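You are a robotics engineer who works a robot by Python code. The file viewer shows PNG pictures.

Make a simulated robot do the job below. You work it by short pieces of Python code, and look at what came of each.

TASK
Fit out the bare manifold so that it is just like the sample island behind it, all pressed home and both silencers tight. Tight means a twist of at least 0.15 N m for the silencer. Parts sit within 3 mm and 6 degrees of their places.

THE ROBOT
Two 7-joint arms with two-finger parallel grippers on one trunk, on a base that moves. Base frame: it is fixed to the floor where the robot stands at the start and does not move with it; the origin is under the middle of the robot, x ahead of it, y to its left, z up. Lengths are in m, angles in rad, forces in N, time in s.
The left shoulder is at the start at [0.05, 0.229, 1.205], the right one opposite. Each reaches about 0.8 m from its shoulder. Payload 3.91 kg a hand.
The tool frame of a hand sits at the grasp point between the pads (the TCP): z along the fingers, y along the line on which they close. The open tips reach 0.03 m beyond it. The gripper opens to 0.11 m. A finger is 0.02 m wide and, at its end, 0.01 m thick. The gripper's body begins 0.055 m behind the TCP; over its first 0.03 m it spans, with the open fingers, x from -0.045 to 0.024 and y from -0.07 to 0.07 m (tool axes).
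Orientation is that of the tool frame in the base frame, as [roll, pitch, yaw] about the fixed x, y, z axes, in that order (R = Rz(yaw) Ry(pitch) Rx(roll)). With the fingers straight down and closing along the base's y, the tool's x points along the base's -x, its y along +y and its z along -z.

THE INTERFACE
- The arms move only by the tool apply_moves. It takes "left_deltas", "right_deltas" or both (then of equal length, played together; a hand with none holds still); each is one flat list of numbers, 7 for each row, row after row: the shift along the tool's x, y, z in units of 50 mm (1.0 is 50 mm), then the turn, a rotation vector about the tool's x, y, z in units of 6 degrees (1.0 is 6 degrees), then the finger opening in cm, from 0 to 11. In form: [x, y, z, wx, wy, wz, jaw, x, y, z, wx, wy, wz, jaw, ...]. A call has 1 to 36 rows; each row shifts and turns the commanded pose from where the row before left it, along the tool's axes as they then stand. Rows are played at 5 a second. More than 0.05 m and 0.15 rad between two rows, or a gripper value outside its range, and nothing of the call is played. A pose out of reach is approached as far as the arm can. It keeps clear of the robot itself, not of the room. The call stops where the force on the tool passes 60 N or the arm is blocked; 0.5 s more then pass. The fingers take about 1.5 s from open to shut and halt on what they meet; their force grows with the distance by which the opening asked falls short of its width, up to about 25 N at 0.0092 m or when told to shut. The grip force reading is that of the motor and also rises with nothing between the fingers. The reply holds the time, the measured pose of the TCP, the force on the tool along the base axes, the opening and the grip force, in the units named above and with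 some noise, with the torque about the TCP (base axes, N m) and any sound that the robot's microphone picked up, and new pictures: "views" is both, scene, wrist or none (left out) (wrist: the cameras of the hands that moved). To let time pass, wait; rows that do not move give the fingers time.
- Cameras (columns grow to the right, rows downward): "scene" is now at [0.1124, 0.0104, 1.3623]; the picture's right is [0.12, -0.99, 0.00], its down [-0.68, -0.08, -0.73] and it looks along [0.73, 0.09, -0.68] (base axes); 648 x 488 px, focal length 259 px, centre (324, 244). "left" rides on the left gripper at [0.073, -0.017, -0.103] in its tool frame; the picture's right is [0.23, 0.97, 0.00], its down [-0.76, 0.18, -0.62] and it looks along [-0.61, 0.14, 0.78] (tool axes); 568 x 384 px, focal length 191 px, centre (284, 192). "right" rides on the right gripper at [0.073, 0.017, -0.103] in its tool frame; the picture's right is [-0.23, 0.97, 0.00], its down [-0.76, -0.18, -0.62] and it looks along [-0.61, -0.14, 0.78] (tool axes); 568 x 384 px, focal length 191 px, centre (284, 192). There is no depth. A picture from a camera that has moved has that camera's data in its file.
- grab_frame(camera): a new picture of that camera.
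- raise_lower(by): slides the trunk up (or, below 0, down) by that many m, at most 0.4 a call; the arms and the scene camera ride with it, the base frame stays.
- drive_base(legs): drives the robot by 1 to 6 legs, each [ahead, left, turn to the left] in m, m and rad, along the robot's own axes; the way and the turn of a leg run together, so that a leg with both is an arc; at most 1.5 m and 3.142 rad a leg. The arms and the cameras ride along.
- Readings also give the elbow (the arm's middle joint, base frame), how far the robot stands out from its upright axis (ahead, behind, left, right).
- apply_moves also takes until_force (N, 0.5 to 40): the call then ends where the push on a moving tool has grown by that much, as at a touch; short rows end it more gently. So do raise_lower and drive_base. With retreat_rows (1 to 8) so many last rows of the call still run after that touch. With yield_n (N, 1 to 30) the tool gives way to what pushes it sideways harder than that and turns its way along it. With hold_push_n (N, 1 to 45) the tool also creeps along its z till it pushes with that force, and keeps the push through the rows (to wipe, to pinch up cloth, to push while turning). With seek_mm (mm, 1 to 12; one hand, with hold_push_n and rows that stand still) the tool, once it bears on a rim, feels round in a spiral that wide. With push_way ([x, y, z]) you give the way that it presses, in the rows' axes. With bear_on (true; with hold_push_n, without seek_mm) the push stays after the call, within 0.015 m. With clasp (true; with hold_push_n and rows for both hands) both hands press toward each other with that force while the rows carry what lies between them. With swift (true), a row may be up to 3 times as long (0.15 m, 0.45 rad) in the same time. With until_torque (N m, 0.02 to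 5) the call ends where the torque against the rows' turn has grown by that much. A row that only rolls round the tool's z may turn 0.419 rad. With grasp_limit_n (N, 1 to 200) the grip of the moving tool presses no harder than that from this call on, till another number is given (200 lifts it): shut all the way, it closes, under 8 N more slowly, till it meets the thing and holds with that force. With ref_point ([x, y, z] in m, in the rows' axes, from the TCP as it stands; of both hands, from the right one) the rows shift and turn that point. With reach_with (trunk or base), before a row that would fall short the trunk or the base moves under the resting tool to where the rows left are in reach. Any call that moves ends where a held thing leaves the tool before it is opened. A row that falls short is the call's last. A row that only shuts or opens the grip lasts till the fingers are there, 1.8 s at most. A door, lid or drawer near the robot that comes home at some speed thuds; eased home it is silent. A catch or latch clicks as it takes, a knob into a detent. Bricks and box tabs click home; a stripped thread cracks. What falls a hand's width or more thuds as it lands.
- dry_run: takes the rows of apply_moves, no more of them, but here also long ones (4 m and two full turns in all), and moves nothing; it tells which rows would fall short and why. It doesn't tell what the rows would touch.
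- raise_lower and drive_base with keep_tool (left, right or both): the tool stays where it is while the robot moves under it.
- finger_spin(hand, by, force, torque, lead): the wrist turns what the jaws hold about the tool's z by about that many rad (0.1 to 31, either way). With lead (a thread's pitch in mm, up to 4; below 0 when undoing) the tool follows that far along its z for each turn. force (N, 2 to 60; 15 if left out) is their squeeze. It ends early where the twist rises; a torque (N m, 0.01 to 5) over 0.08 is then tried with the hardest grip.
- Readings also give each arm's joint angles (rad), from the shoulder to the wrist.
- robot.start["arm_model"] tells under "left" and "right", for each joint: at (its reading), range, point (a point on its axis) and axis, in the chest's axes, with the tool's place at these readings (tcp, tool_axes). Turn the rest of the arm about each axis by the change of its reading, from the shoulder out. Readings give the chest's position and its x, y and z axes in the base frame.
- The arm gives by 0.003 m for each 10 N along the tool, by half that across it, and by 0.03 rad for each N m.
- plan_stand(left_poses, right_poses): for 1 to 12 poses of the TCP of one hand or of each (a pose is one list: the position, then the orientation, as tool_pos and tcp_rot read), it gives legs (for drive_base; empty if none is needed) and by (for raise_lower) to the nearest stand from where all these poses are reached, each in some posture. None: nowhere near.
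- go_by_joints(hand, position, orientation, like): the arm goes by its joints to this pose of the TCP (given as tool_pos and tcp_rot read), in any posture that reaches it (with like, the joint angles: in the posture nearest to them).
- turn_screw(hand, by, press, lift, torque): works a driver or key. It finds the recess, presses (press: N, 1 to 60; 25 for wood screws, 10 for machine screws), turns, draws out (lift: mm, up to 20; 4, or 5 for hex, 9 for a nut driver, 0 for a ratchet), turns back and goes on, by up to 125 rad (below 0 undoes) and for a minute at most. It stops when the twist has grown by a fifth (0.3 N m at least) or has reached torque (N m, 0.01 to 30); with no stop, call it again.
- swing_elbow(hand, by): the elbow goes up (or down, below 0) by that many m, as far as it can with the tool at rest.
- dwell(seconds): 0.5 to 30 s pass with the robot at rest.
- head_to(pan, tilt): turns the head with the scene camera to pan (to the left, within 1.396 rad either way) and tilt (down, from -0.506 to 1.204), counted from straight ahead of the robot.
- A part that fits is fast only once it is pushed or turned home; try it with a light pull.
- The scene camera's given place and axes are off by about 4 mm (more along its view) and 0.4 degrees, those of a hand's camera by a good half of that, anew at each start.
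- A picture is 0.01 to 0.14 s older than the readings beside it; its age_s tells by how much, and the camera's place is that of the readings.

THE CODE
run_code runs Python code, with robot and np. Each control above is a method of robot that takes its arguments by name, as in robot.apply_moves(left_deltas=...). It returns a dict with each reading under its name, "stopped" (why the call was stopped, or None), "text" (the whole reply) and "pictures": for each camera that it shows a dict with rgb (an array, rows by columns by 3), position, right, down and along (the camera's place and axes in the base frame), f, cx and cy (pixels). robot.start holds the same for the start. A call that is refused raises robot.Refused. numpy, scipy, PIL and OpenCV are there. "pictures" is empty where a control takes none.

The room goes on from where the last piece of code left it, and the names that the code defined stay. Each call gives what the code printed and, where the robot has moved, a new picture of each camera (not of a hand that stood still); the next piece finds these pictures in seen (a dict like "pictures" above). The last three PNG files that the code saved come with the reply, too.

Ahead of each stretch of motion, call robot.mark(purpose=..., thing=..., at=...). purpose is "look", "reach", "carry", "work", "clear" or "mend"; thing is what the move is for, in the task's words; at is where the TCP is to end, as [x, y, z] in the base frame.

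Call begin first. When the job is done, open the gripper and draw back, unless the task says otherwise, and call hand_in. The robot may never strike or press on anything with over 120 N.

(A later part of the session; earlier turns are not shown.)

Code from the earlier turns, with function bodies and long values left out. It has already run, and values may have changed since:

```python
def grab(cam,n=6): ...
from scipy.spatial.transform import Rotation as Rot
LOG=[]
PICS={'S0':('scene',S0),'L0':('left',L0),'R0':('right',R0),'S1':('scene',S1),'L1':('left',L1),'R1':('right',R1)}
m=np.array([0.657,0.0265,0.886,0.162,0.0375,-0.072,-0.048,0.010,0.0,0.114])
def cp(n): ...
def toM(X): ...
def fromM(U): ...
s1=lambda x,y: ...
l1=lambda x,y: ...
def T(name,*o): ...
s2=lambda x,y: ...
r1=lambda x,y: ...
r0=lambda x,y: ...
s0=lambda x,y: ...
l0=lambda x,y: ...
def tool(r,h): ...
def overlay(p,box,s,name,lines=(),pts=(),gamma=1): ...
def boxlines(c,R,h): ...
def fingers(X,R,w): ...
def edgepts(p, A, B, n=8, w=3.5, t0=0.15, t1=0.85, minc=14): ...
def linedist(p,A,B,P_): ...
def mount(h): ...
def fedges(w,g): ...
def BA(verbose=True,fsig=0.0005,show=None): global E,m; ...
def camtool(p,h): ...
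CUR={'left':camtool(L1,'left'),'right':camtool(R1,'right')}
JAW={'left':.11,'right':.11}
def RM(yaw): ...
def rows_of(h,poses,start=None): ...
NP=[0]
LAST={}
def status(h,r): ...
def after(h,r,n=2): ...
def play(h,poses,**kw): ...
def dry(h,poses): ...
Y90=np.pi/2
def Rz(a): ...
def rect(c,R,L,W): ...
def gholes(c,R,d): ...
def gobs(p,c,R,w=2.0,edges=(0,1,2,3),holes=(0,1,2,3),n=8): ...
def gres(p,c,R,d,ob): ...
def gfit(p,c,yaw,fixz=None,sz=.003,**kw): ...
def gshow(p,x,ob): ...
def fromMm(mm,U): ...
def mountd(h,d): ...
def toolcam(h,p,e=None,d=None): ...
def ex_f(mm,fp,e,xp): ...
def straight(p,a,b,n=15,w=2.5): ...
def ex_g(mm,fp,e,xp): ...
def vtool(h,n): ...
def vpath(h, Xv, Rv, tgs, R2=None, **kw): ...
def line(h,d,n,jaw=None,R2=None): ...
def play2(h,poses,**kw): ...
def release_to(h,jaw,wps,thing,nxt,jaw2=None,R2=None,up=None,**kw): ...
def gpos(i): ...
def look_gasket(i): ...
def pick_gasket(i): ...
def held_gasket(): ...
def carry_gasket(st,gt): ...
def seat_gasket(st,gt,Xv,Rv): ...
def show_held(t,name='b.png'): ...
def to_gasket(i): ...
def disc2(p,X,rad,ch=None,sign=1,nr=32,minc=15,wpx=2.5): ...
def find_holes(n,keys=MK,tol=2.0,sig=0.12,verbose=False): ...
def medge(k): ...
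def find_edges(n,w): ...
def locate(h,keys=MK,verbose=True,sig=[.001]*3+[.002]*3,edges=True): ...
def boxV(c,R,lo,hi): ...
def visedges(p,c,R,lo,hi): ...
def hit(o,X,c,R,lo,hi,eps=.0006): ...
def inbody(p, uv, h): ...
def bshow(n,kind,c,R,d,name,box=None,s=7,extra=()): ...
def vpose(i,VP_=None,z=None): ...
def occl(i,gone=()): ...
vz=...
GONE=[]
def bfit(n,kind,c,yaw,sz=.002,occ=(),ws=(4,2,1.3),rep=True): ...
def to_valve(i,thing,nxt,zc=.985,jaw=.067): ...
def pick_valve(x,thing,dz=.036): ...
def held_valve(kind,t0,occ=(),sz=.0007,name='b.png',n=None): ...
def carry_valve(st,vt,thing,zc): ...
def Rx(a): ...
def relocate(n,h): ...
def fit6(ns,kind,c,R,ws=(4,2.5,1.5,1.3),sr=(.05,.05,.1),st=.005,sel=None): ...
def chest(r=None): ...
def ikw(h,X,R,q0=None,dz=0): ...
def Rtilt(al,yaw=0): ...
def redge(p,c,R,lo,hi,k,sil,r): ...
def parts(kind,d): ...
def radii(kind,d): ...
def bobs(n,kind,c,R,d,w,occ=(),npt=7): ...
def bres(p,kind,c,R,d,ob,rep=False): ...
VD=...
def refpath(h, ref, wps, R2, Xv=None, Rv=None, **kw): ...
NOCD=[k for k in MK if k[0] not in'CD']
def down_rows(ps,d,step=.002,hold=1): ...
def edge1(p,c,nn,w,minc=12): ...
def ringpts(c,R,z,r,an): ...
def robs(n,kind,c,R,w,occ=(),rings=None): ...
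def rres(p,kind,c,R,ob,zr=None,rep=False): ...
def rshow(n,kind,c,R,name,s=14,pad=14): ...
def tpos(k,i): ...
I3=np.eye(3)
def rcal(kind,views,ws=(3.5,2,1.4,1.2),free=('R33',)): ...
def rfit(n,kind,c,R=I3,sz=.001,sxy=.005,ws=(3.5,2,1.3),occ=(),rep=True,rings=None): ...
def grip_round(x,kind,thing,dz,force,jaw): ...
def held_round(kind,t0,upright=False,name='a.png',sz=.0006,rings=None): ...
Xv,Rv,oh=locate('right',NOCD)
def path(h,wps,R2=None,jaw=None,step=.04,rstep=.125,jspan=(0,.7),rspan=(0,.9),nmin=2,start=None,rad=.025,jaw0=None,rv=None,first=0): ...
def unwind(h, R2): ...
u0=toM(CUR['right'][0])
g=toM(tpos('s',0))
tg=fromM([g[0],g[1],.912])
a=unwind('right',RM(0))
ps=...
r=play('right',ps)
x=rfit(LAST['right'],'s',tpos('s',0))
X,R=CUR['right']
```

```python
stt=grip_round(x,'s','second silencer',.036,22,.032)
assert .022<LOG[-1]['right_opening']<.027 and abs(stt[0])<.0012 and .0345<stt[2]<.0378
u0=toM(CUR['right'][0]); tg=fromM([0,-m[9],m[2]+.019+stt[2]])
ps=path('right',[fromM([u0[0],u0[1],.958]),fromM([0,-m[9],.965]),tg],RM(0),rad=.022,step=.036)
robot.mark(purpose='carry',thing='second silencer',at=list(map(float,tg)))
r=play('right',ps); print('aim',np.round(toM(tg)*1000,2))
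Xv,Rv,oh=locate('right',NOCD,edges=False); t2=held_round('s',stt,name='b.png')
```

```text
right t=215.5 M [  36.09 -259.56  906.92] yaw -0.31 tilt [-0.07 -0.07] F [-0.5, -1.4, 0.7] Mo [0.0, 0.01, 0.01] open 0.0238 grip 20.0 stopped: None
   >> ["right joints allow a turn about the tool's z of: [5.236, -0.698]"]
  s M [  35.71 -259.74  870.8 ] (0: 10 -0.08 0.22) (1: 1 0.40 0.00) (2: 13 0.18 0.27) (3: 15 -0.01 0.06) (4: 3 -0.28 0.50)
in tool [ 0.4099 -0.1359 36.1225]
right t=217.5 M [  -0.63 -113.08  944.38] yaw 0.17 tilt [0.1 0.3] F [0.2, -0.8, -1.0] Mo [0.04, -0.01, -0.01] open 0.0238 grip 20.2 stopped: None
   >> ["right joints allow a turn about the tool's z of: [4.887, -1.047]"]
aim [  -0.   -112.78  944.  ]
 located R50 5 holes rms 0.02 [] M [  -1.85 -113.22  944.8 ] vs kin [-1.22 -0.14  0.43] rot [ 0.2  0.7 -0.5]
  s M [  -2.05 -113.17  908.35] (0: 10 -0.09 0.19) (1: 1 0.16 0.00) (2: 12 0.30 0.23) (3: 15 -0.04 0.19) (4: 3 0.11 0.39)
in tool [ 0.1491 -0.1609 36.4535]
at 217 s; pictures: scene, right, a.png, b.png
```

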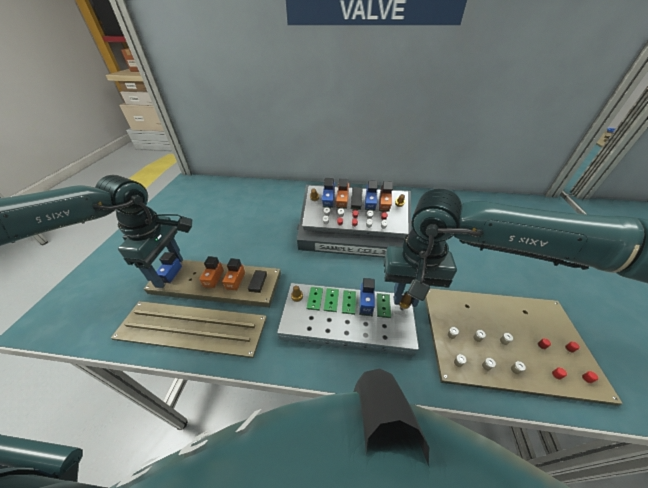

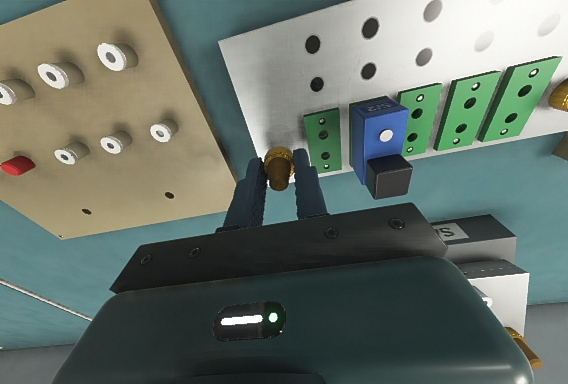

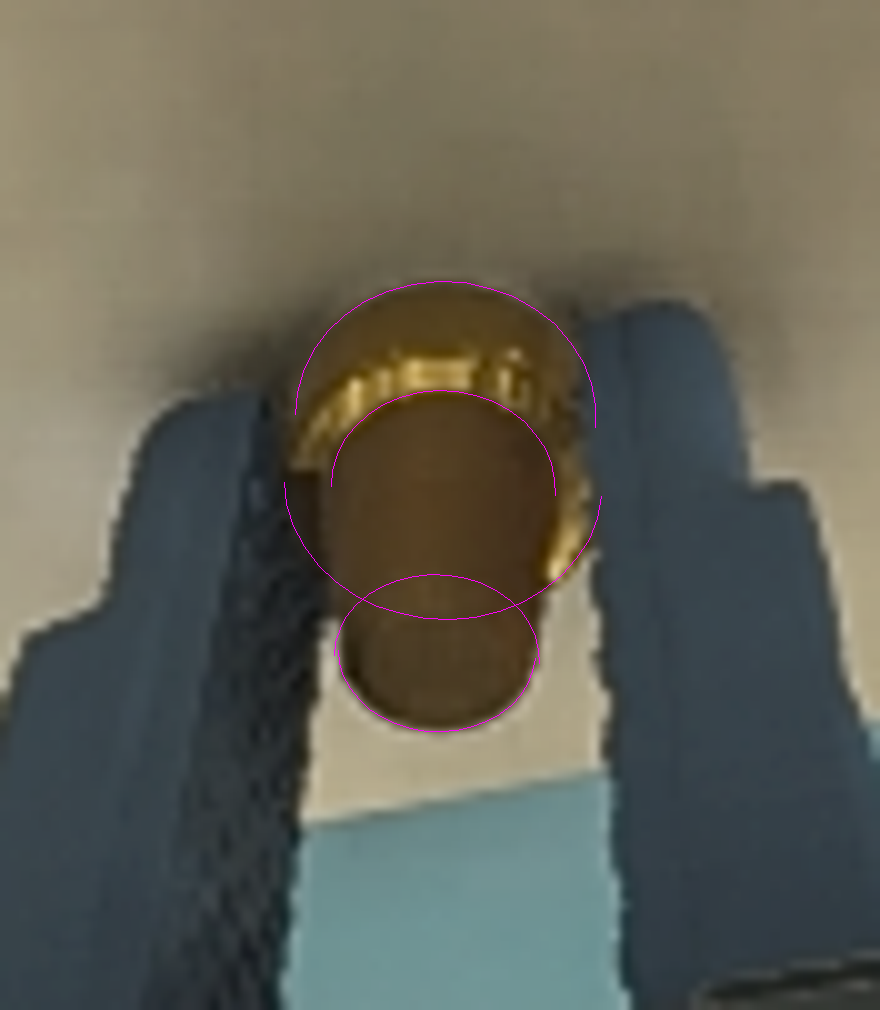

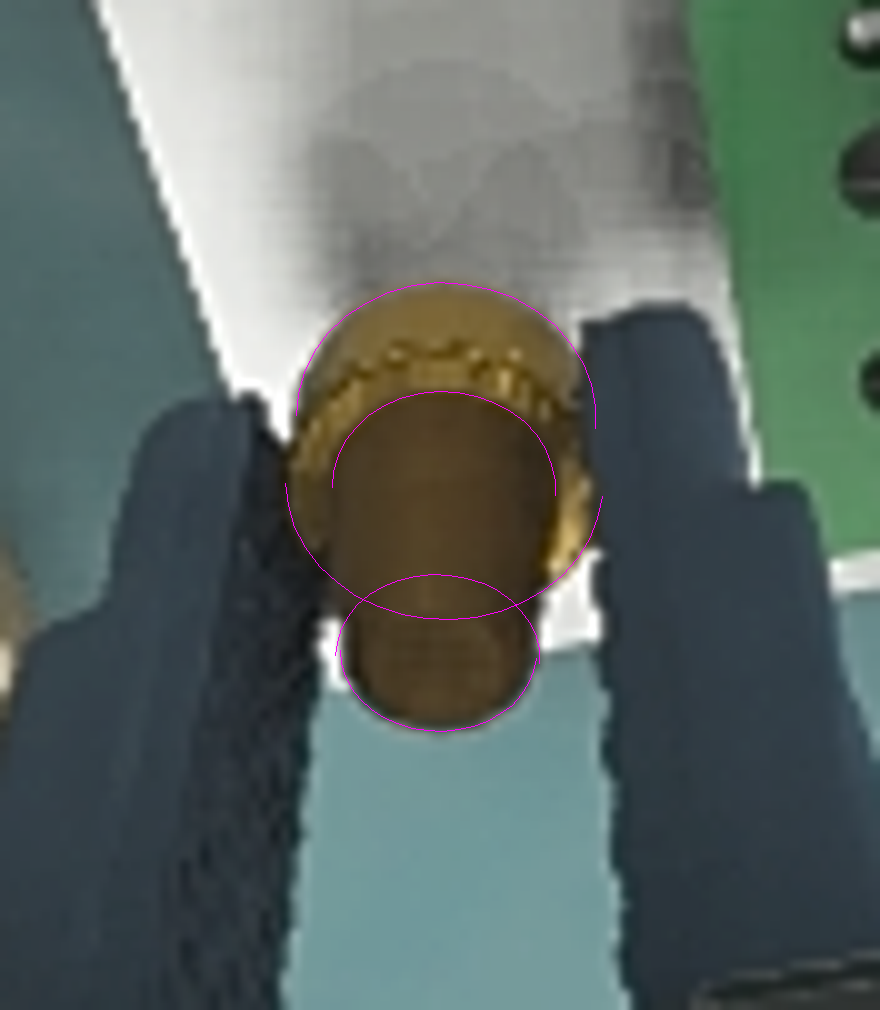

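```python
stt=(stt+t2)/2; cs=Xv+Rv@stt
tg=Xv+fromM([0,-m[9],.9015])-cs
ps=down_rows(vpath('right',Xv,Rv,[tg],RM(0),step=.004),.012,step=.0015)
robot.mark(purpose='work',thing='second silencer',at=list(map(float,ps[-1][0]+[0,0,.004])))
r=play('right',ps,until_force=4)
Xv,Rv,oh=locate('right',NOCD,edges=False); t2=held_round('s',stt)
```

```text
right t=219.6 M [   1.98 -112.06  931.11] yaw 0.21 tilt [-0.19 -0.28] F [0.4, 0.0, 0.6] Mo [0.0, -0.02, 0.02] open 0.0238 grip 19.9 stopped: stopped in row 8 (right hand): the force on the tool changed by as much as was asked; the commanded pose now lies on the row's line, as far along as the tool got
   >> ["right joints allow a turn about the tool's z of: [5.061, -1.047]", "stopped in row 8 (right hand): the force on the tool changed by as much as was asked; the commanded pose now lies on the row's line, as far along as the tool got"]
 located R51 5 holes rms 0.04 [] M [   0.45 -112.68  930.48] vs kin [-1.52 -0.61 -0.63] rot [-0.   0.8 -1.3]
  s M [   0.43 -113.23  893.5 ] (0: 9 -0.19 0.16) (1: 1 0.56 0.00) (2: 13 0.36 0.31) (3: 15 -0.05 0.27) (4: 2 1.20 0.86)
in tool [ 0.0929 -0.3611 36.9775]
at 220 s; pictures: scene, right, a.png
```

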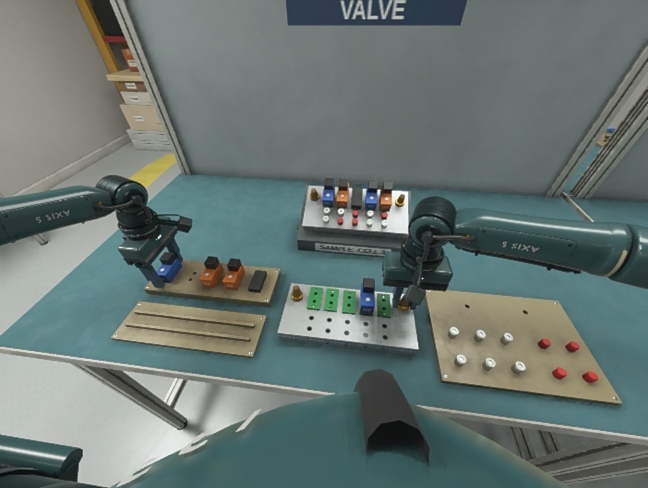

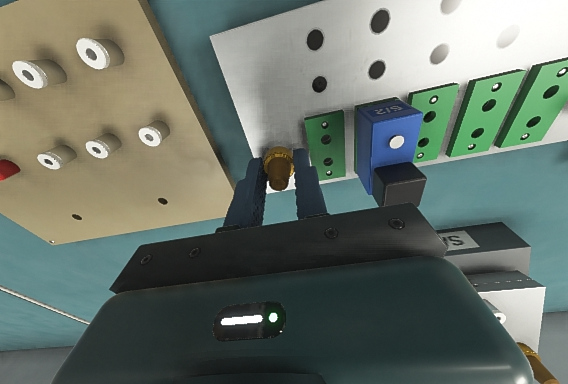

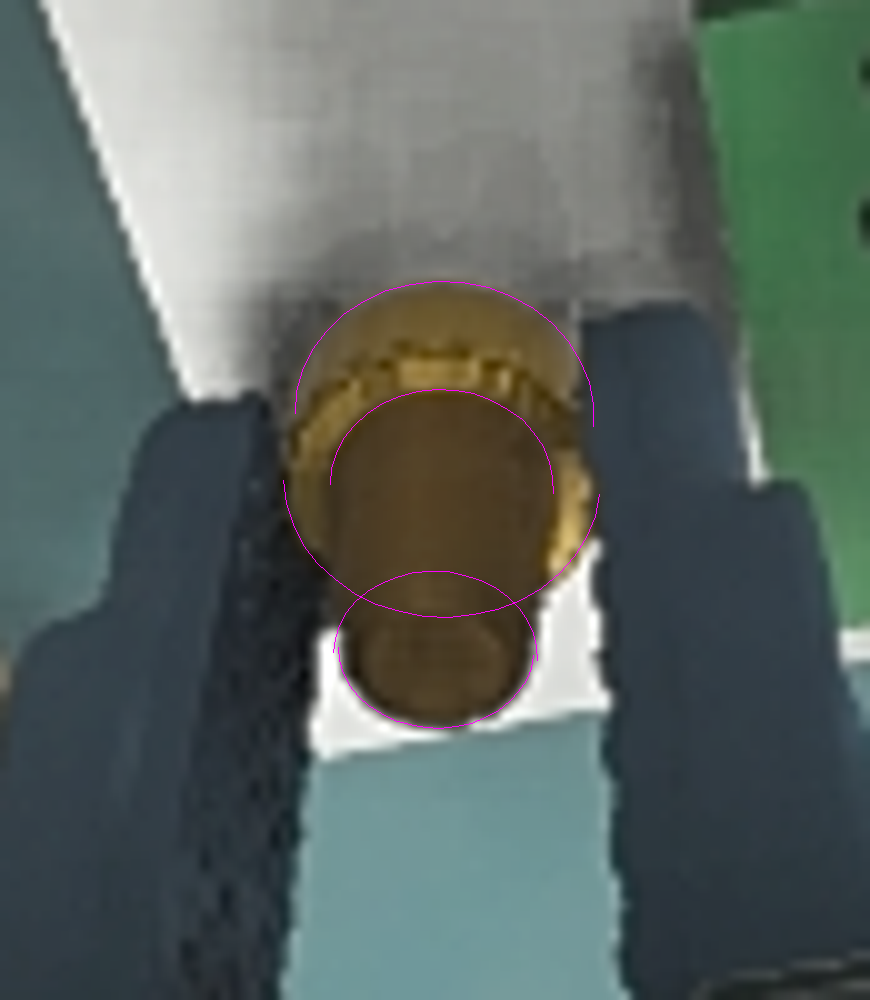

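```python
def spin(by,lead,thing,sv):
    robot.mark(purpose='work',thing=thing,at=list(map(float,fromM([0,sv,.926]))))
    r=robot.finger_spin(hand='right',by=by,force=15,torque=0.22,lead=lead)
    after('right',r); JAW['right']=r['right_opening']; print(r['right_joint angles'])
    Xv,Rv,oh=locate('right',NOCD)
    x=rfit(LAST['right'],'s',fromM([0,sv,.890]),sz=.003,sxy=.0002); print('in tool',Rv.T@(x-Xv)*1000); rshow(LAST['right'],'s',x,I3,'a.png',s=10,pad=28); return r
r=spin(30,1.0,'second silencer',-m[9])
```

```text
right t=285.1 M [   2.11 -113.45  925.87] yaw 89.79 tilt [-0.   -0.58] F [-0.1, -0.5, -0.2] Mo [-0.02, -0.01, 0.01] open 0.0577 grip 0.0 stopped: None
   >> ['fingers rolled: 20.42', 'strokes: 7']
[0.969, 0.494, -1.103, 1.785, -2.066, 1.817, 2.686]
 located R52 1 holes rms 0.11 [('back', 7, -0.06), ('front', 11, -0.02), ('right', 30, 0.05)] M [   0.07 -112.69  925.58] vs kin [-2.03  0.75 -0.29] rot [-0.4  0.4  0.7]
  s M [   0.03 -112.89  890.39] (0: 13 -0.03 0.11) (1: 7 0.49 0.73) (2: 13 0.41 0.19) (3: 15 0.07 0.22) (4: 6 -0.14 0.23)
in tool [-0.1752 -0.0244 35.1966]
at 285 s; pictures: scene, right, a.png
```

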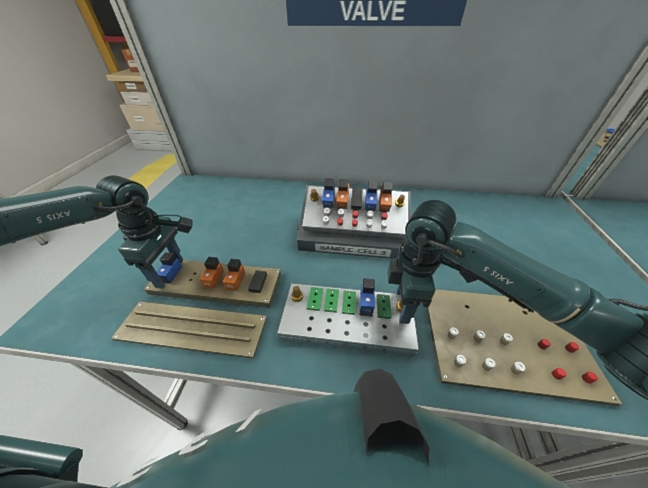

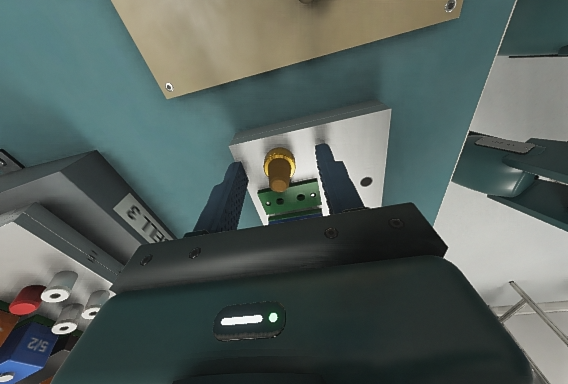

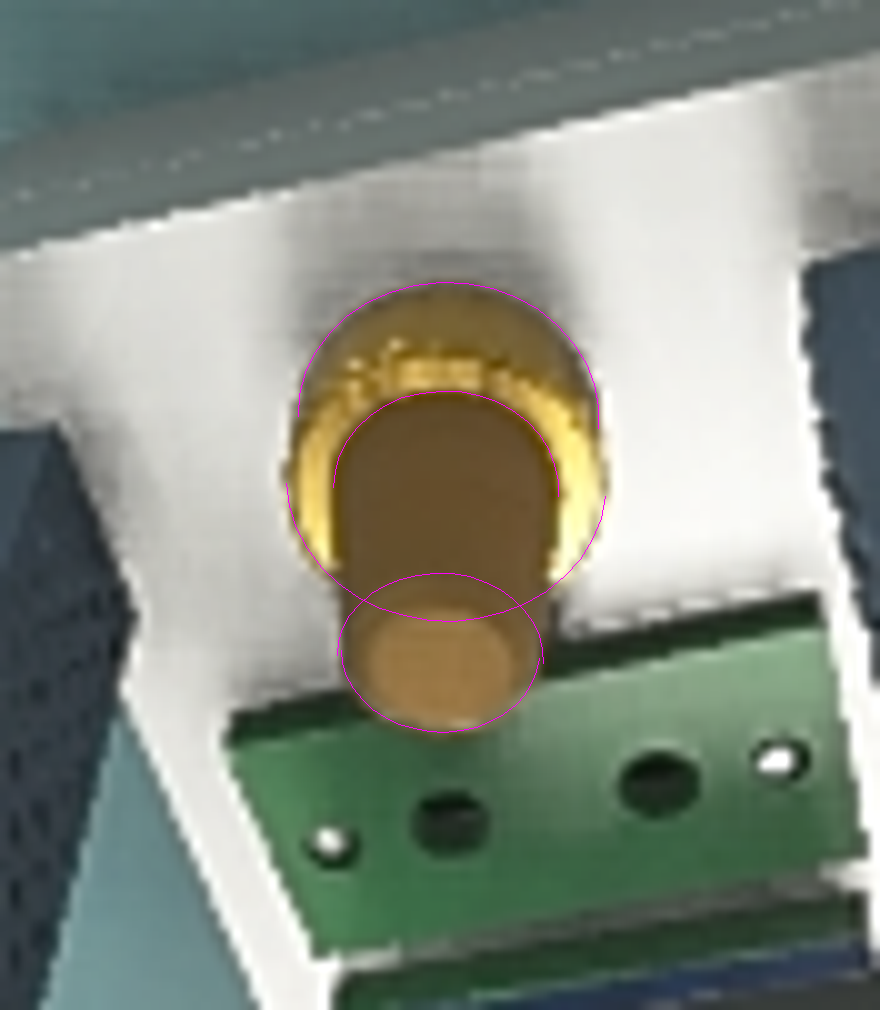

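```python
print(LOG[-1]['right_elbow'])
r=spin(12,0.2,'second silencer',-m[9]); print(r['right_elbow'])
```

```text
[0.5591, -0.3505, 1.0538]
right t=348.1 M [   2.43 -111.62  926.45] yaw -161.88 tilt [ 0.12 -0.21] F [-0.7, -0.3, -0.4] Mo [0.0, 0.0, -0.03] open 0.0874 grip 0.2 stopped: the twist at the wrist rose to the torque asked for
   >> ['fingers rolled: 7.487', 'strokes: 5', 'stopped: the twist at the wrist rose to the torque asked for']
[1.136, 0.548, -1.314, 1.782, -1.927, 1.669, 0.857]
 located R53 6 holes rms 0.25 [('back', 28, 0.07), ('front', 16, -0.18), ('right', 27, -0.07), ('left', 30, 0.15)] M [  -0.   -113.12  926.04] vs kin [-2.43 -1.51 -0.41] rot [ 4.2 -1.  -7.6]
  s M [  -0.07 -113.08  888.89] (0: 13 -0.13 0.15) (1: 8 0.23 0.78) (2: 10 0.47 0.23) (3: 15 -0.05 0.11) (4: 9 -0.50 0.36)
in tool [-0.0245 -0.0194 37.1525]
[0.5768, -0.3629, 1.092]
at 348 s; pictures: scene, right, a.png
```

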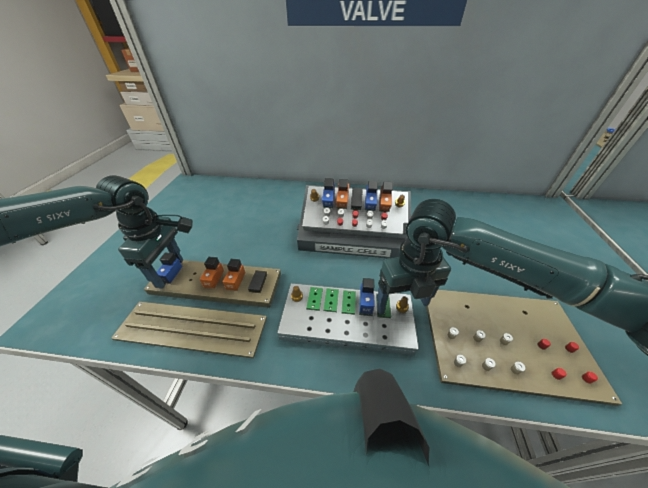

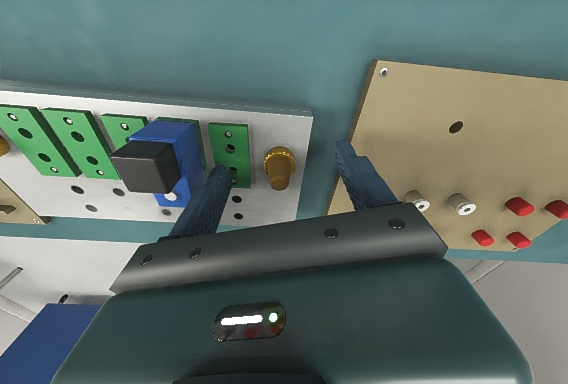

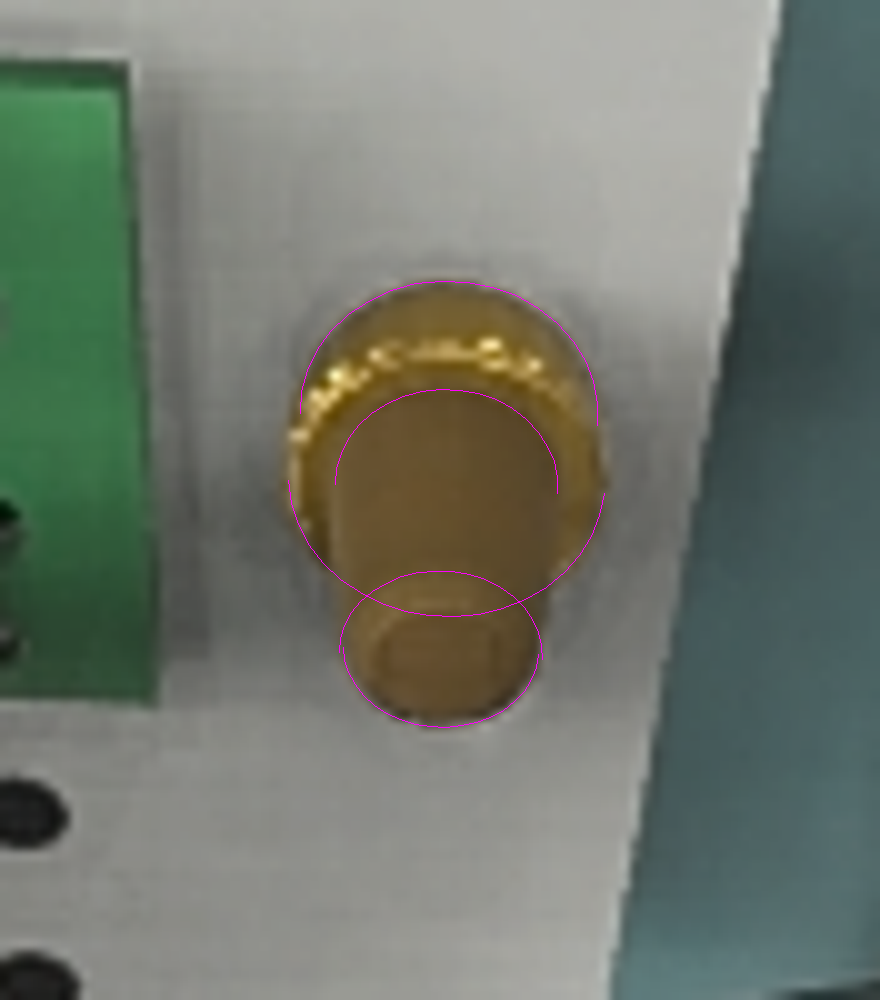

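```python
c2,R2=fit6([LAST['right']],'v',fromM([0,-m[4],.8948]),Rz(m[3]),sr=(.02,.02,.02),st=.002,ws=(2.5,1.5,1.3)); bshow(LAST['right'],'v',c2,R2,VD,'b.png')
u0=toM(CUR['right'][0]); g=toM(tpos('w',5)); tg=fromM([g[0],g[1],.913]); a=unwind('right',RM(0)); print(a)
ps=path('right',[fromM([u0[0],u0[1],.98]),fromM([g[0],g[1],.98]),tg],RM(0),jaw=.027,jspan=(0,.6),rv=a,rspan=(.1,.92),rstep=.145,rad=.03,first=.008)
for X_,R_,j in ps[:10]: print(np.round(toM(X_)*1000),round(j,3),round(np.degrees(Rot.from_matrix(R_@RM(0).T).as_euler('zyx')[0])),end=' | ')
print(len(ps)); dry('right',ps)
```

```text
M [ -0.07 -36.94 894.75] euler xyz [ 0.39 -0.47 -0.  ]
(0,0s -0.02) (0,1s -0.05) (0,4 -0.60) (0,5 -2.11) (0,6s -0.19) (0,7s -0.01) (0,9 0.65) (0,10s -0.05) (1,0s 0.15) (1,1s -0.10) (1,5 0.90) (1,6s 0.19) (1,7s -0.01) (1,8s -0.14) (1,10s 0.02) btn [0.07 0.1 ]
-2.825306481747283
[   2. -112.  934.] 0.084 -162 | [   2. -112.  940.] 0.08 -162 | [   2. -112.  948.] 0.076 -159 | [   2. -112.  957.] 0.072 -152 | [   2. -114.  967.] 0.068 -145 | [   0. -122.  975.] 0.064 -138 | [  -2. -133.  979.] 0.06 -130 | [  -5. -146.  980.] 0.056 -123 | [  -8. -160.  980.] 0.053 -115 | [ -11. -174.  980.] 0.049 -107 | 26
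every row is in reach
at 348 s; pictures: scene, b.png
```

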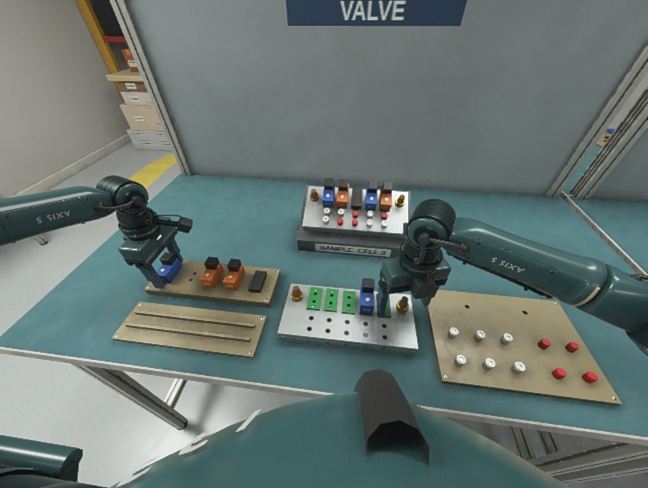

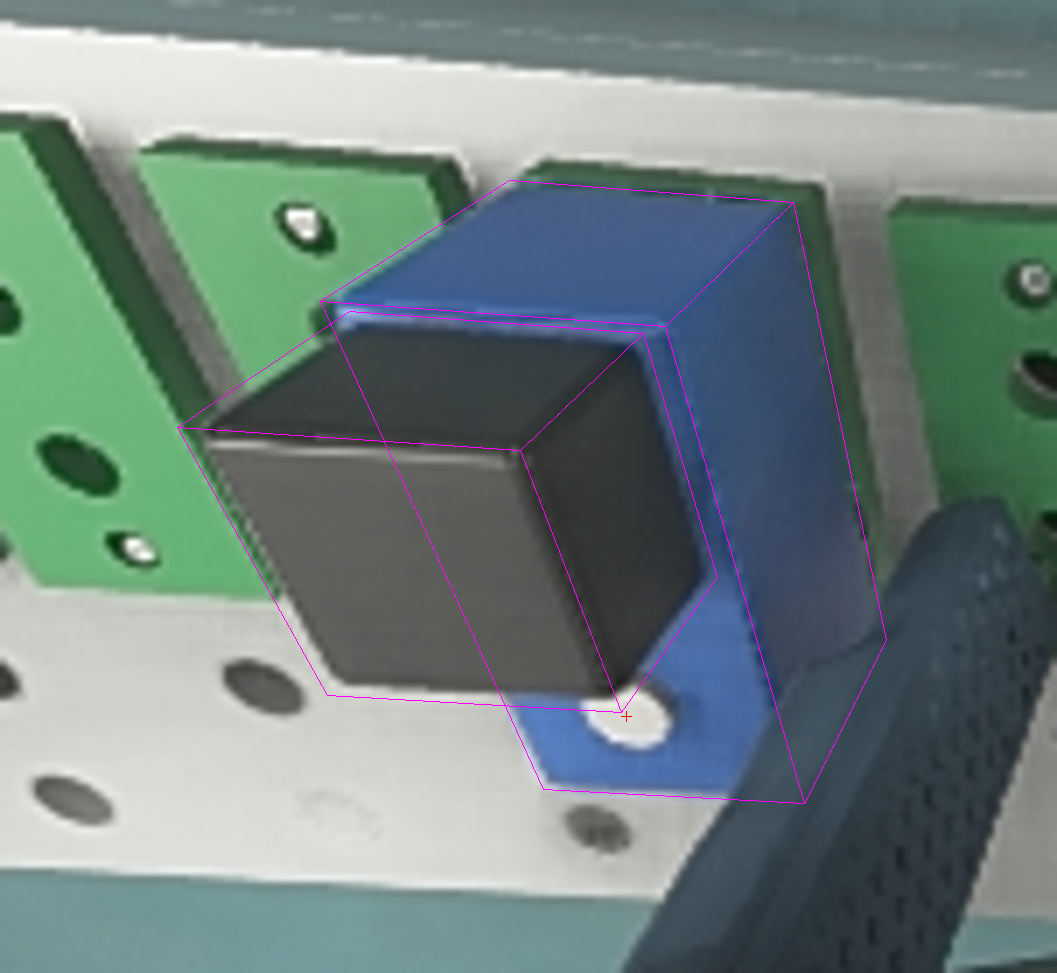

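```python
ps=path('right',[fromM([u0[0],u0[1],.98]),fromM([g[0],g[1],.98]),tg+[0,0,.002]],RM(0),jaw=.029,jspan=(0,.6),rv=a,rspan=(.1,.92),rstep=.145,rad=.03,first=.008)
robot.mark(purpose='reach',thing='white fitting',at=list(map(float,ps[-1][0])))
r=play('right',ps)
def refresh(h):
    p=grab(h,2); p['open']=LOG[-1][h+'_opening']; NP[0]+=1; n='%s%d'%(h[0].upper(),NP[0]+1); PICS[n]=(h,p); LAST[h]=n; CUR[h]=camtool(p,h); print(h,np.round(toM(CUR[h][0])*1000,2)); return n
n=refresh('left')
BD=np.array([.0555,.02765,.0135,.001])
x=bfit(n,'v',vpose(4)[0],m[3],occ=occl(4,GONE))
r=pick_valve(x,'second blue 5/2 valve')
vt=held_valve('v',np.array([0,0,.036]),occl(4,GONE))
```

```text
right t=353.8 M [ -40.24 -309.17  915.64] yaw 0.29 tilt [-0.16 -0.1 ] F [-0.6, 0.1, 0.3] Mo [0.0, 0.02, -0.01] open 0.0289 grip 0.0 stopped: None
   >> ["right joints allow a turn about the tool's z of: [5.236, -0.698]"]
left [ 32.17 432.46 917.29]
  M [ 35.65 436.29 877.1 ] yaw -0.06 (0,0s 0.03) (0,4 -0.75) (0,5s 0.08) (0,7s 0.09) (0,8s 0.13) (0,9s 0.06) (1,0s -0.08) (1,5s 0.65) (1,6s -0.90) (1,7s 0.59) (1,8s 0.05) (1,9s -0.19) btn [-0.11  0.03]
left t=355.3 M [ 36.51 435.17 914.93] yaw 90.19 tilt [-0.02  0.26] F [0.2, -0.2, 0.0] Mo [0.01, -0.01, -0.03] open 0.0555 grip 25.2 stopped: None
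   >> ["left joints allow a turn about the tool's z of: [1.571, -4.189]"]
in tool [ 0.3385 -0.0172 35.9404] (0,0s -0.07) (0,4 -0.64) (0,6s -0.47) (0,8s -0.28) (0,9s 0.09) btn [-0.02 -0.06]
at 355 s; pictures: scene, right, left, b.png
```

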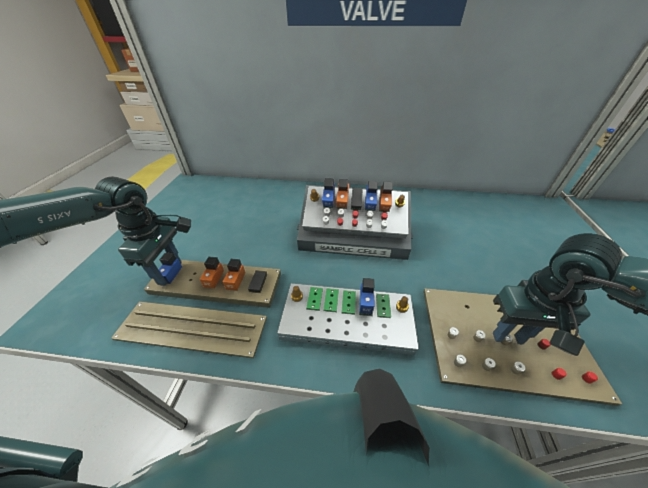

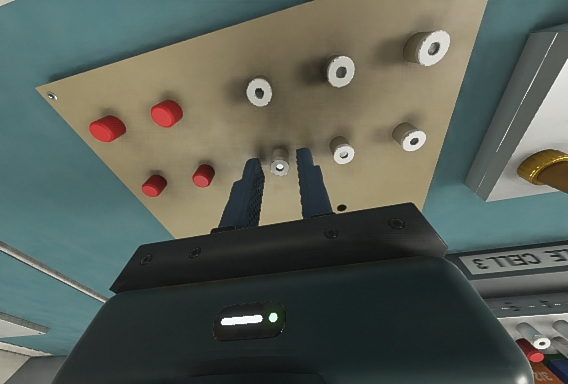

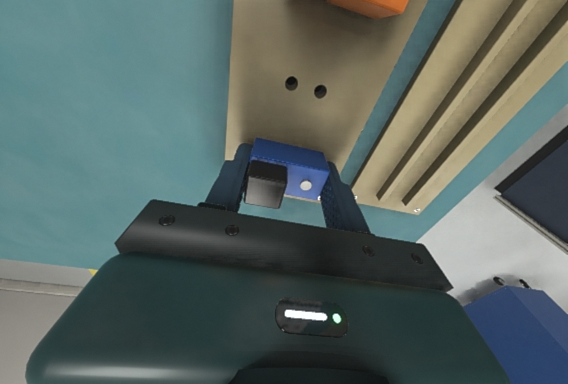

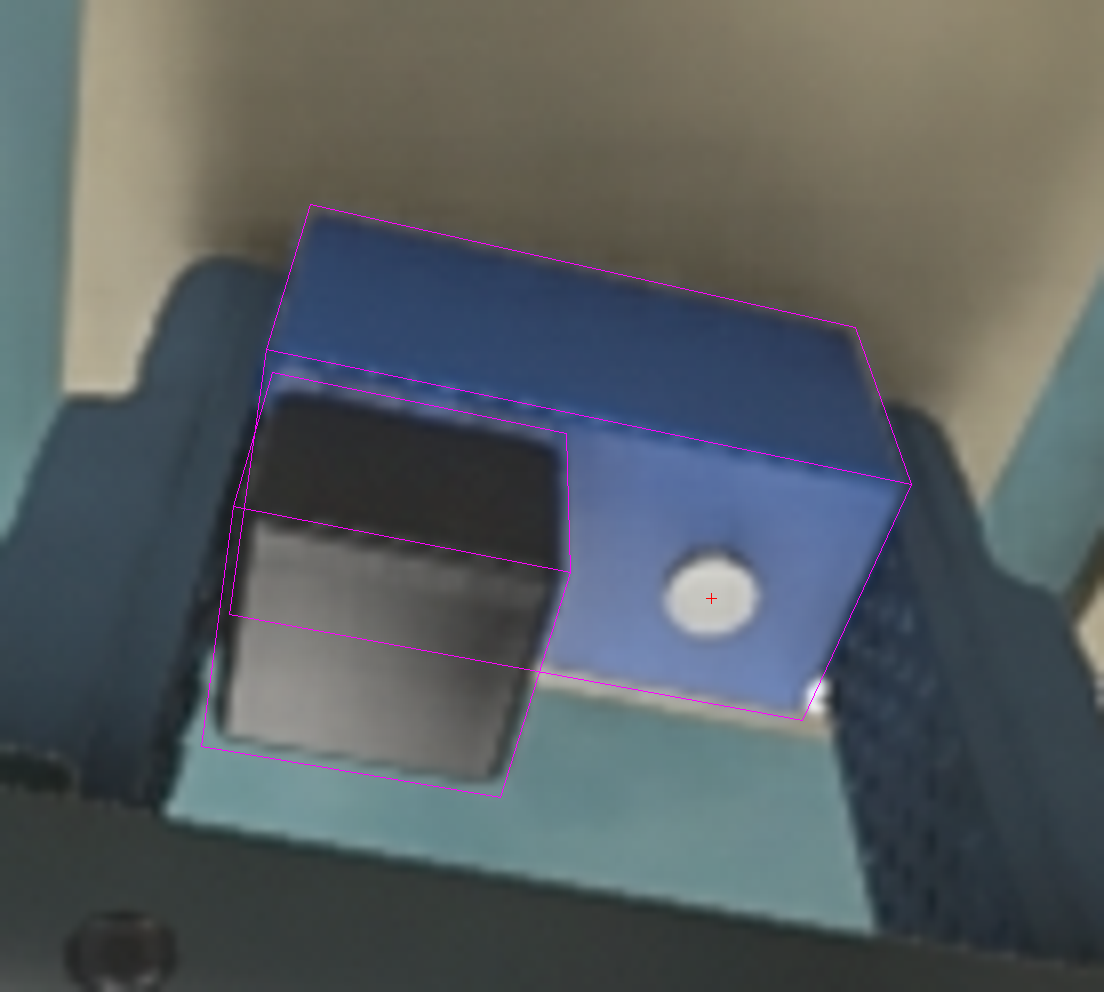

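```python
def carry_valve(st,vt,thing,zc,kind='v',via=None):
    u0=toM(CUR['left'][0]); v=(2-st)*m[4]+vt[0]; tg=fromM([0,v,.8945+.0255+vt[2]])
    W=[fromM([u0[0],u0[1],zc+vt[2]])]+[fromM([a,b,c+vt[2]]) for a,b,c in (via or [(0,v,zc)])]+[tg]
    ps=path('left',W,RM(Y90),rad=.022,step=.03)
    robot.mark(purpose='carry',thing=thing,at=list(map(float,tg)))
    r=play('left',ps); print('aim',np.round(toM(tg)*1000,2),len(ps))
    return locate('left',NOCD)
GONE.append(4)
Xv,Rv,oh=carry_valve(0,vt,'second blue 5/2 valve',.958)
vt2=held_valve('v',vt,name='c.png')
```

```text
left t=360.0 M [ -0.65  75.93 956.99] yaw 89.75 tilt [-0.18 -0.13] F [0.0, -0.3, -1.7] Mo [-0.01, -0.01, 0.01] open 0.0555 grip 25.3 stopped: None
   >> ["left joints allow a turn about the tool's z of: [2.618, -3.316]"]
aim [  0.    74.3  955.94] 21
 located L57 7 holes rms 0.05 [('back', 21, -0.01), ('front', 26, -0.09), ('left', 10, -0.32)] M [ -1.21  74.5  956.23] vs kin [-0.56 -1.43 -0.76] rot [-3.4 -0.5 -2.3]
in tool [ 0.3202  0.0196 35.9157] (0,0s -0.15) (0,4 -0.78) (0,6s -0.24) (0,8s 0.06) (0,9s -0.00) btn [-0.06  0.02]
at 360 s; pictures: scene, left, c.png
```

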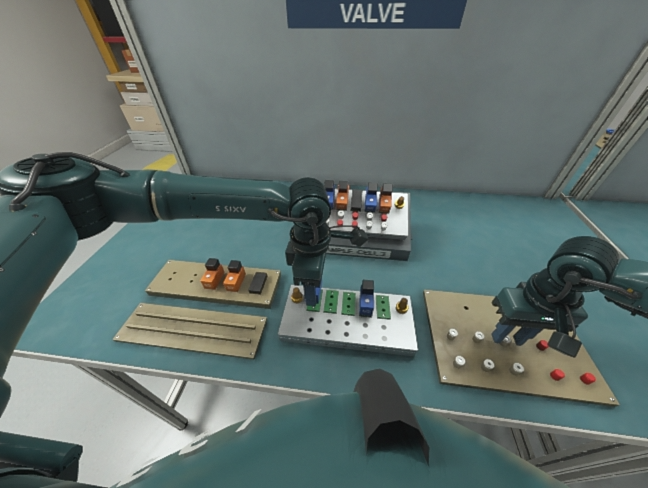

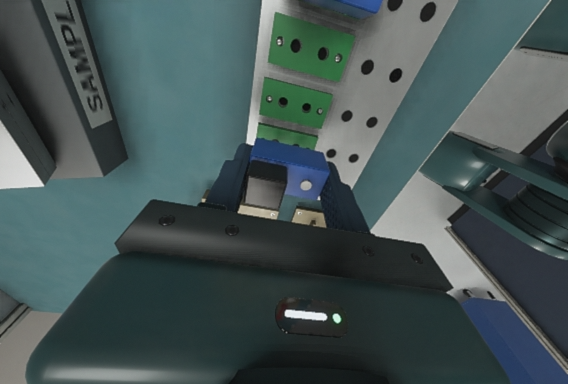

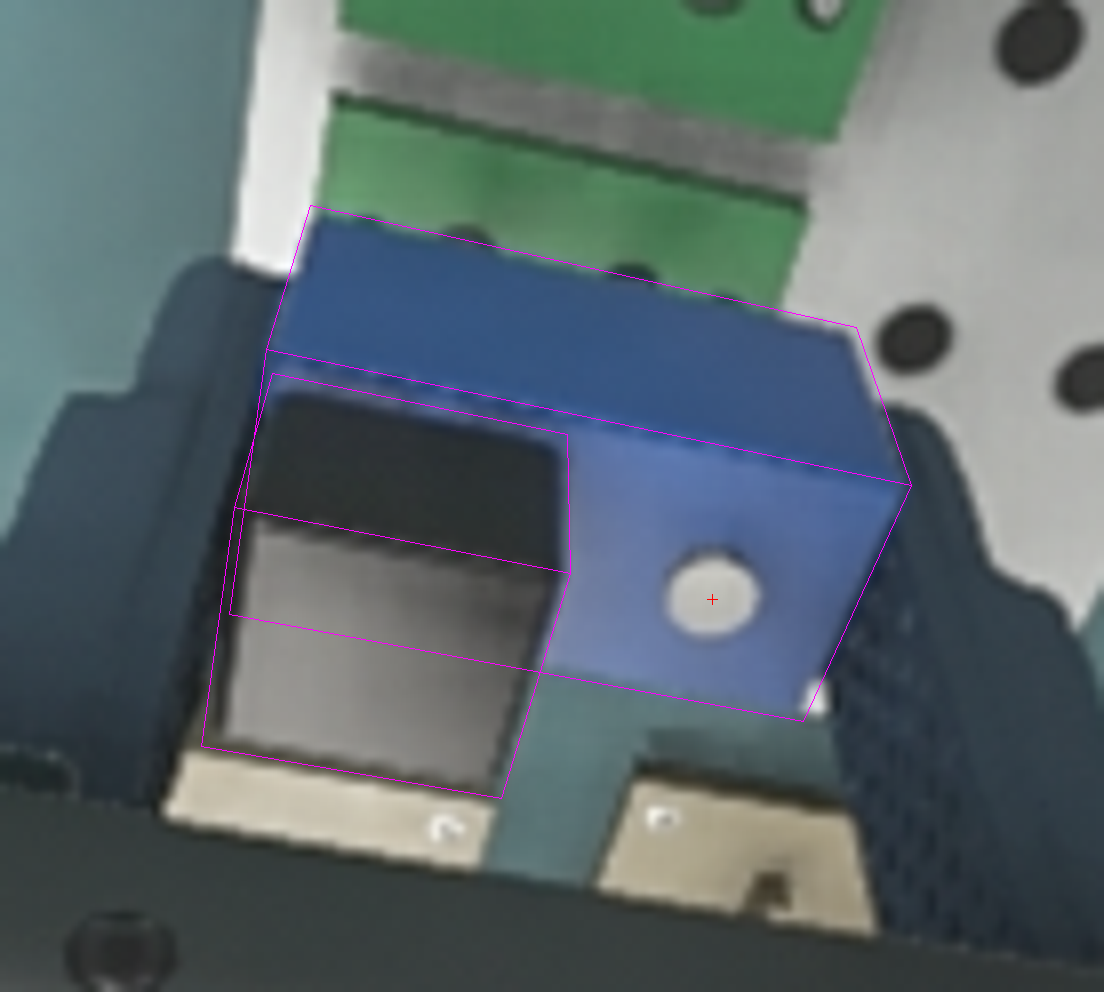

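```python
def insert_valve(st,vt,Xv,Rv,thing,kind='v',F=25,bias=(0,0)):
    cv=Xv+Rv@vt; v=(2-st)*m[4]
    tg=Xv+fromM([bias[0],v+bias[1],.9145])-cv
    ps=down_rows(vpath('left',Xv,Rv,[tg],RM(Y90),step=.004),.019,step=.0021)
    robot.mark(purpose='work',thing=thing,at=list(map(float,fromM([0,v,.8945+vt[2]]))))
    r=play('left',ps,until_force=7)
    Xv,Rv,_=locate('left',NOCD); c=toM(Xv+Rv@vt); print('part at',np.round(c*1000,2))
    if c[2]>.903: print('NOT IN'); return Xv,Rv
    r=play('left',line('left',[0,0,0],6),hold_push_n=F); print([l for l in r['text'].split('\n') if 'left_mean' in l])
    Xv,Rv,_=locate('left',NOCD); t=held_valve(kind,vt,sz=.002); print('part at',np.round(toM(Xv+Rv@t)*1000,2)); return Xv,Rv
Xv,Rv=insert_valve(0,(vt+vt2)/2,Xv,Rv,'second blue 5/2 valve')
```

```text
left t=363.1 M [  0.09  76.01 937.05] yaw 90.19 tilt [-0.27  0.38] F [0.0, 0.2, -0.7] Mo [0.04, -0.01, -0.03] open 0.0555 grip 25.3 stopped: stopped in row 13 (left hand): the force on the tool changed by as much as was asked; the commanded pose now lies on the row's line, as far along as the tool got
   >> ["left joints allow a turn about the tool's z of: [2.618, -3.316]", "stopped in row 13 (left hand): the force on the tool changed by as much as was asked; the commanded pose now lies on the row's line, as far along as the tool got"]
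 located L58 7 holes rms 0.04 [('back', 17, 0.08), ('front', 26, -0.11), ('left', 13, 0.05)] M [ -0.42  73.97 936.73] vs kin [-0.52 -2.03 -0.32] rot [-1.5 -1.  -1.2]
part at [ -0.19  73.79 900.8 ]
left t=364.5 M [  0.53  75.15 931.3 ] yaw 90.38 tilt [-0.26  0.33] F [-2.5, 3.4, 23.3] Mo [0.05, 0.26, -0.01] open 0.0554 grip 25.2 stopped: None
   >> ["left joints allow a turn about the tool's z of: [2.618, -3.316]", 'heard: snap']
['left_mean force: [-1.71, 1.86, 14.85]']
 located L59 6 holes rms 0.05 [('back', 16, 0.04), ('front', 26, -0.07), ('left', 13, 0.08)] M [  0.03  74.03 930.96] vs kin [-0.5  -1.12 -0.34] rot [-1.6 -0.6 -3.6]
in tool [ 0.2911 -0.0056 35.9702] (0,0s 0.18) (0,4 -1.13) (0,6s -0.07) (0,8s 0.16) (0,9s 0.02) btn [ 0.   -0.09]
part at [  0.24  73.86 894.99]
at 365 s; pictures: scene, left, b.png
```

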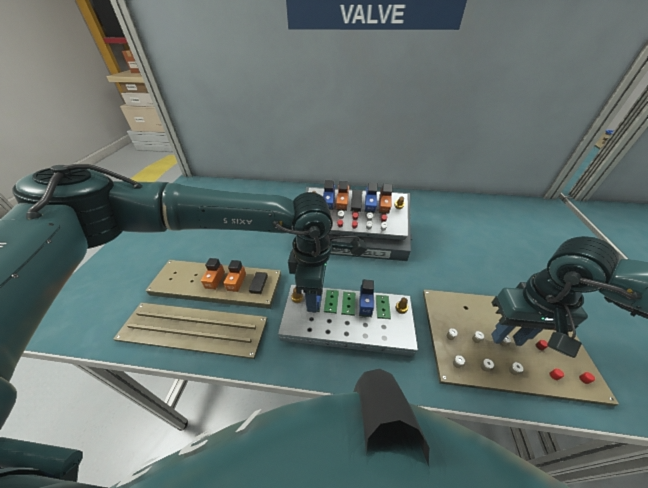

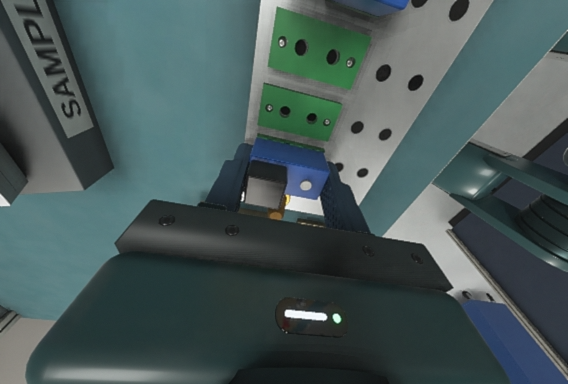

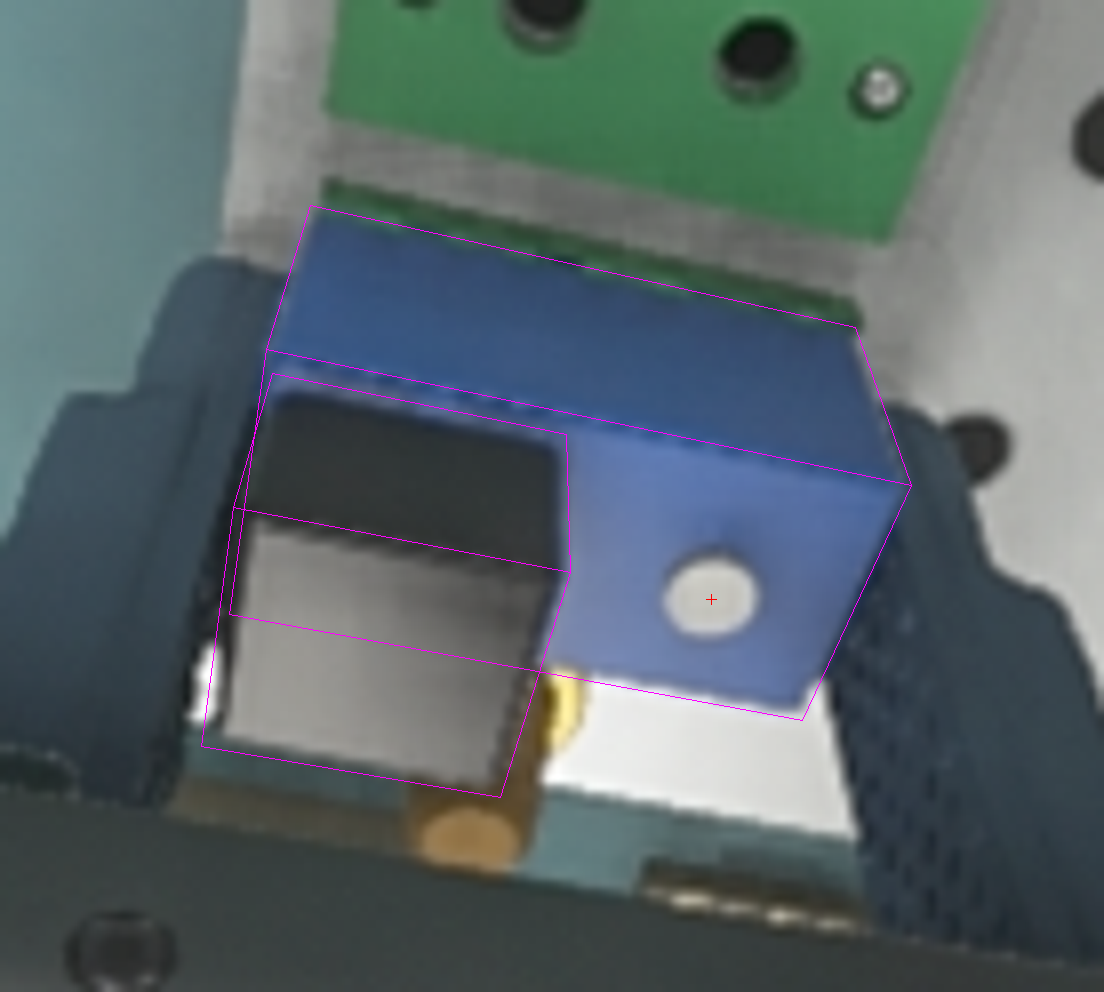

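```python
def to_valve(i,thing,nxt,zc=.988,jaw=.067,off=.006):
    u0=toM(CUR['left'][0]); g=toM(vpose(i)[0])
    n,r=release_to('left',jaw,[fromM([u0[0],u0[1],zc+off]),fromM([g[0],g[1],zc+off]),fromM([g[0],g[1],vz+.046+off])],thing,nxt,R2=RM(Y90),jaw2=.072,rad=.03,first=.010)
    print('aim',np.round(g*1000,1),(vz+.046)*1000); return n
n_=to_valve(1,'second blue 5/2 valve','orange 3/2 valve')
x=bfit(LAST['left'],'v',vpose(1)[0],m[3],occ=occl(1,GONE)); bshow(LAST['left'],'v',x[:3],Rz(x[3]),VD,'a.png',s=6)
X,R=CUR['left']; d=R.T@(x[:3]-X); print(d*1000); assert abs(d[0])<.005 and abs(d[1])<.005
r=pick_valve(x,'orange 3/2 valve')
vt=held_valve('v',np.array([0,0,.036]),occl(1,GONE)); assert .054<r['left_opening']<.057
GONE.append(1)
Xv,Rv,oh=carry_valve(1,vt,'orange 3/2 valve',.974)
vt2=held_valve('v',vt,name='c.png')
```

```text
left t=365.9 M [  0.48  75.29 931.37] yaw 90.36 tilt [-0.22  0.29] F [0.0, 0.1, 0.3] Mo [-0.02, -0.03, 0.01] open 0.0676 grip 0.1 stopped: None
   >> ["left joints allow a turn about the tool's z of: [2.618, -3.316]"]
left t=368.5 M [ 35.27 270.37 917.31] yaw 89.79 tilt [0.04 0.14] F [-0.2, 0.1, -0.2] Mo [-0.01, -0.03, 0.01] open 0.0713 grip 0.0 stopped: None
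   >> ["left joints allow a turn about the tool's z of: [2.094, -3.84]"]
aim [ 35.1 269.9 878.4] 924.4147389976489
  M [ 36.01 270.84 878.39] yaw -0.17 (0,0s 0.19) (0,4 0.57) (0,5s -0.05) (0,6s 0.18) (0,7s 0.11) (0,8s 0.23) (0,9s -0.07) (1,0s -0.04) (1,5s 0.17) (1,6s 0.21) (1,7s 0.01) (1,8s 0.07) (1,9s -0.31) btn [-0.1   0.12]
[-0.373  -0.749  38.9286]
left t=370.0 M [ 35.47 271.5  915.11] yaw 90.29 tilt [-0.03  0.24] F [-0.4, 0.3, 0.4] Mo [0.01, 0.02, -0.02] open 0.0553 grip 24.7 stopped: None
   >> ["left joints allow a turn about the tool's z of: [2.094, -3.84]"]
in tool [ 0.4176 -0.0483 35.4019] (0,0s -0.03) (0,4 0.60) (0,6s 0.15) (0,8s -0.05) (0,9s 0.16) btn [-0.03  0.01]
left t=373.8 M [ -0.31  36.06 956.39] yaw 89.74 tilt [-0.11 -0.32] F [-0.5, -0.3, -0.8] Mo [-0.04, -0.01, 0.03] open 0.0553 grip 25.0 stopped: None
   >> ["left joints allow a turn about the tool's z of: [2.618, -3.316]"]
aim [  0.   37.4 955.4] 17
 located L63 7 holes rms 0.08 [('back', 17, 0.05), ('front', 21, -0.1), ('left', 18, -0.01)] M [ -0.95  35.1  955.53] vs kin [-0.64 -0.96 -0.86] rot [-1.8  0.  -1.6]
in tool [ 0.6655 -0.0053 35.0842] (0,0s 0.00) (0,4 -0.99) (0,6s 0.08) (0,8s -0.17) (0,9s -0.04) btn [0.14 0.01]
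at 374 s; pictures: scene, left, a.png, b.png, c.png
```

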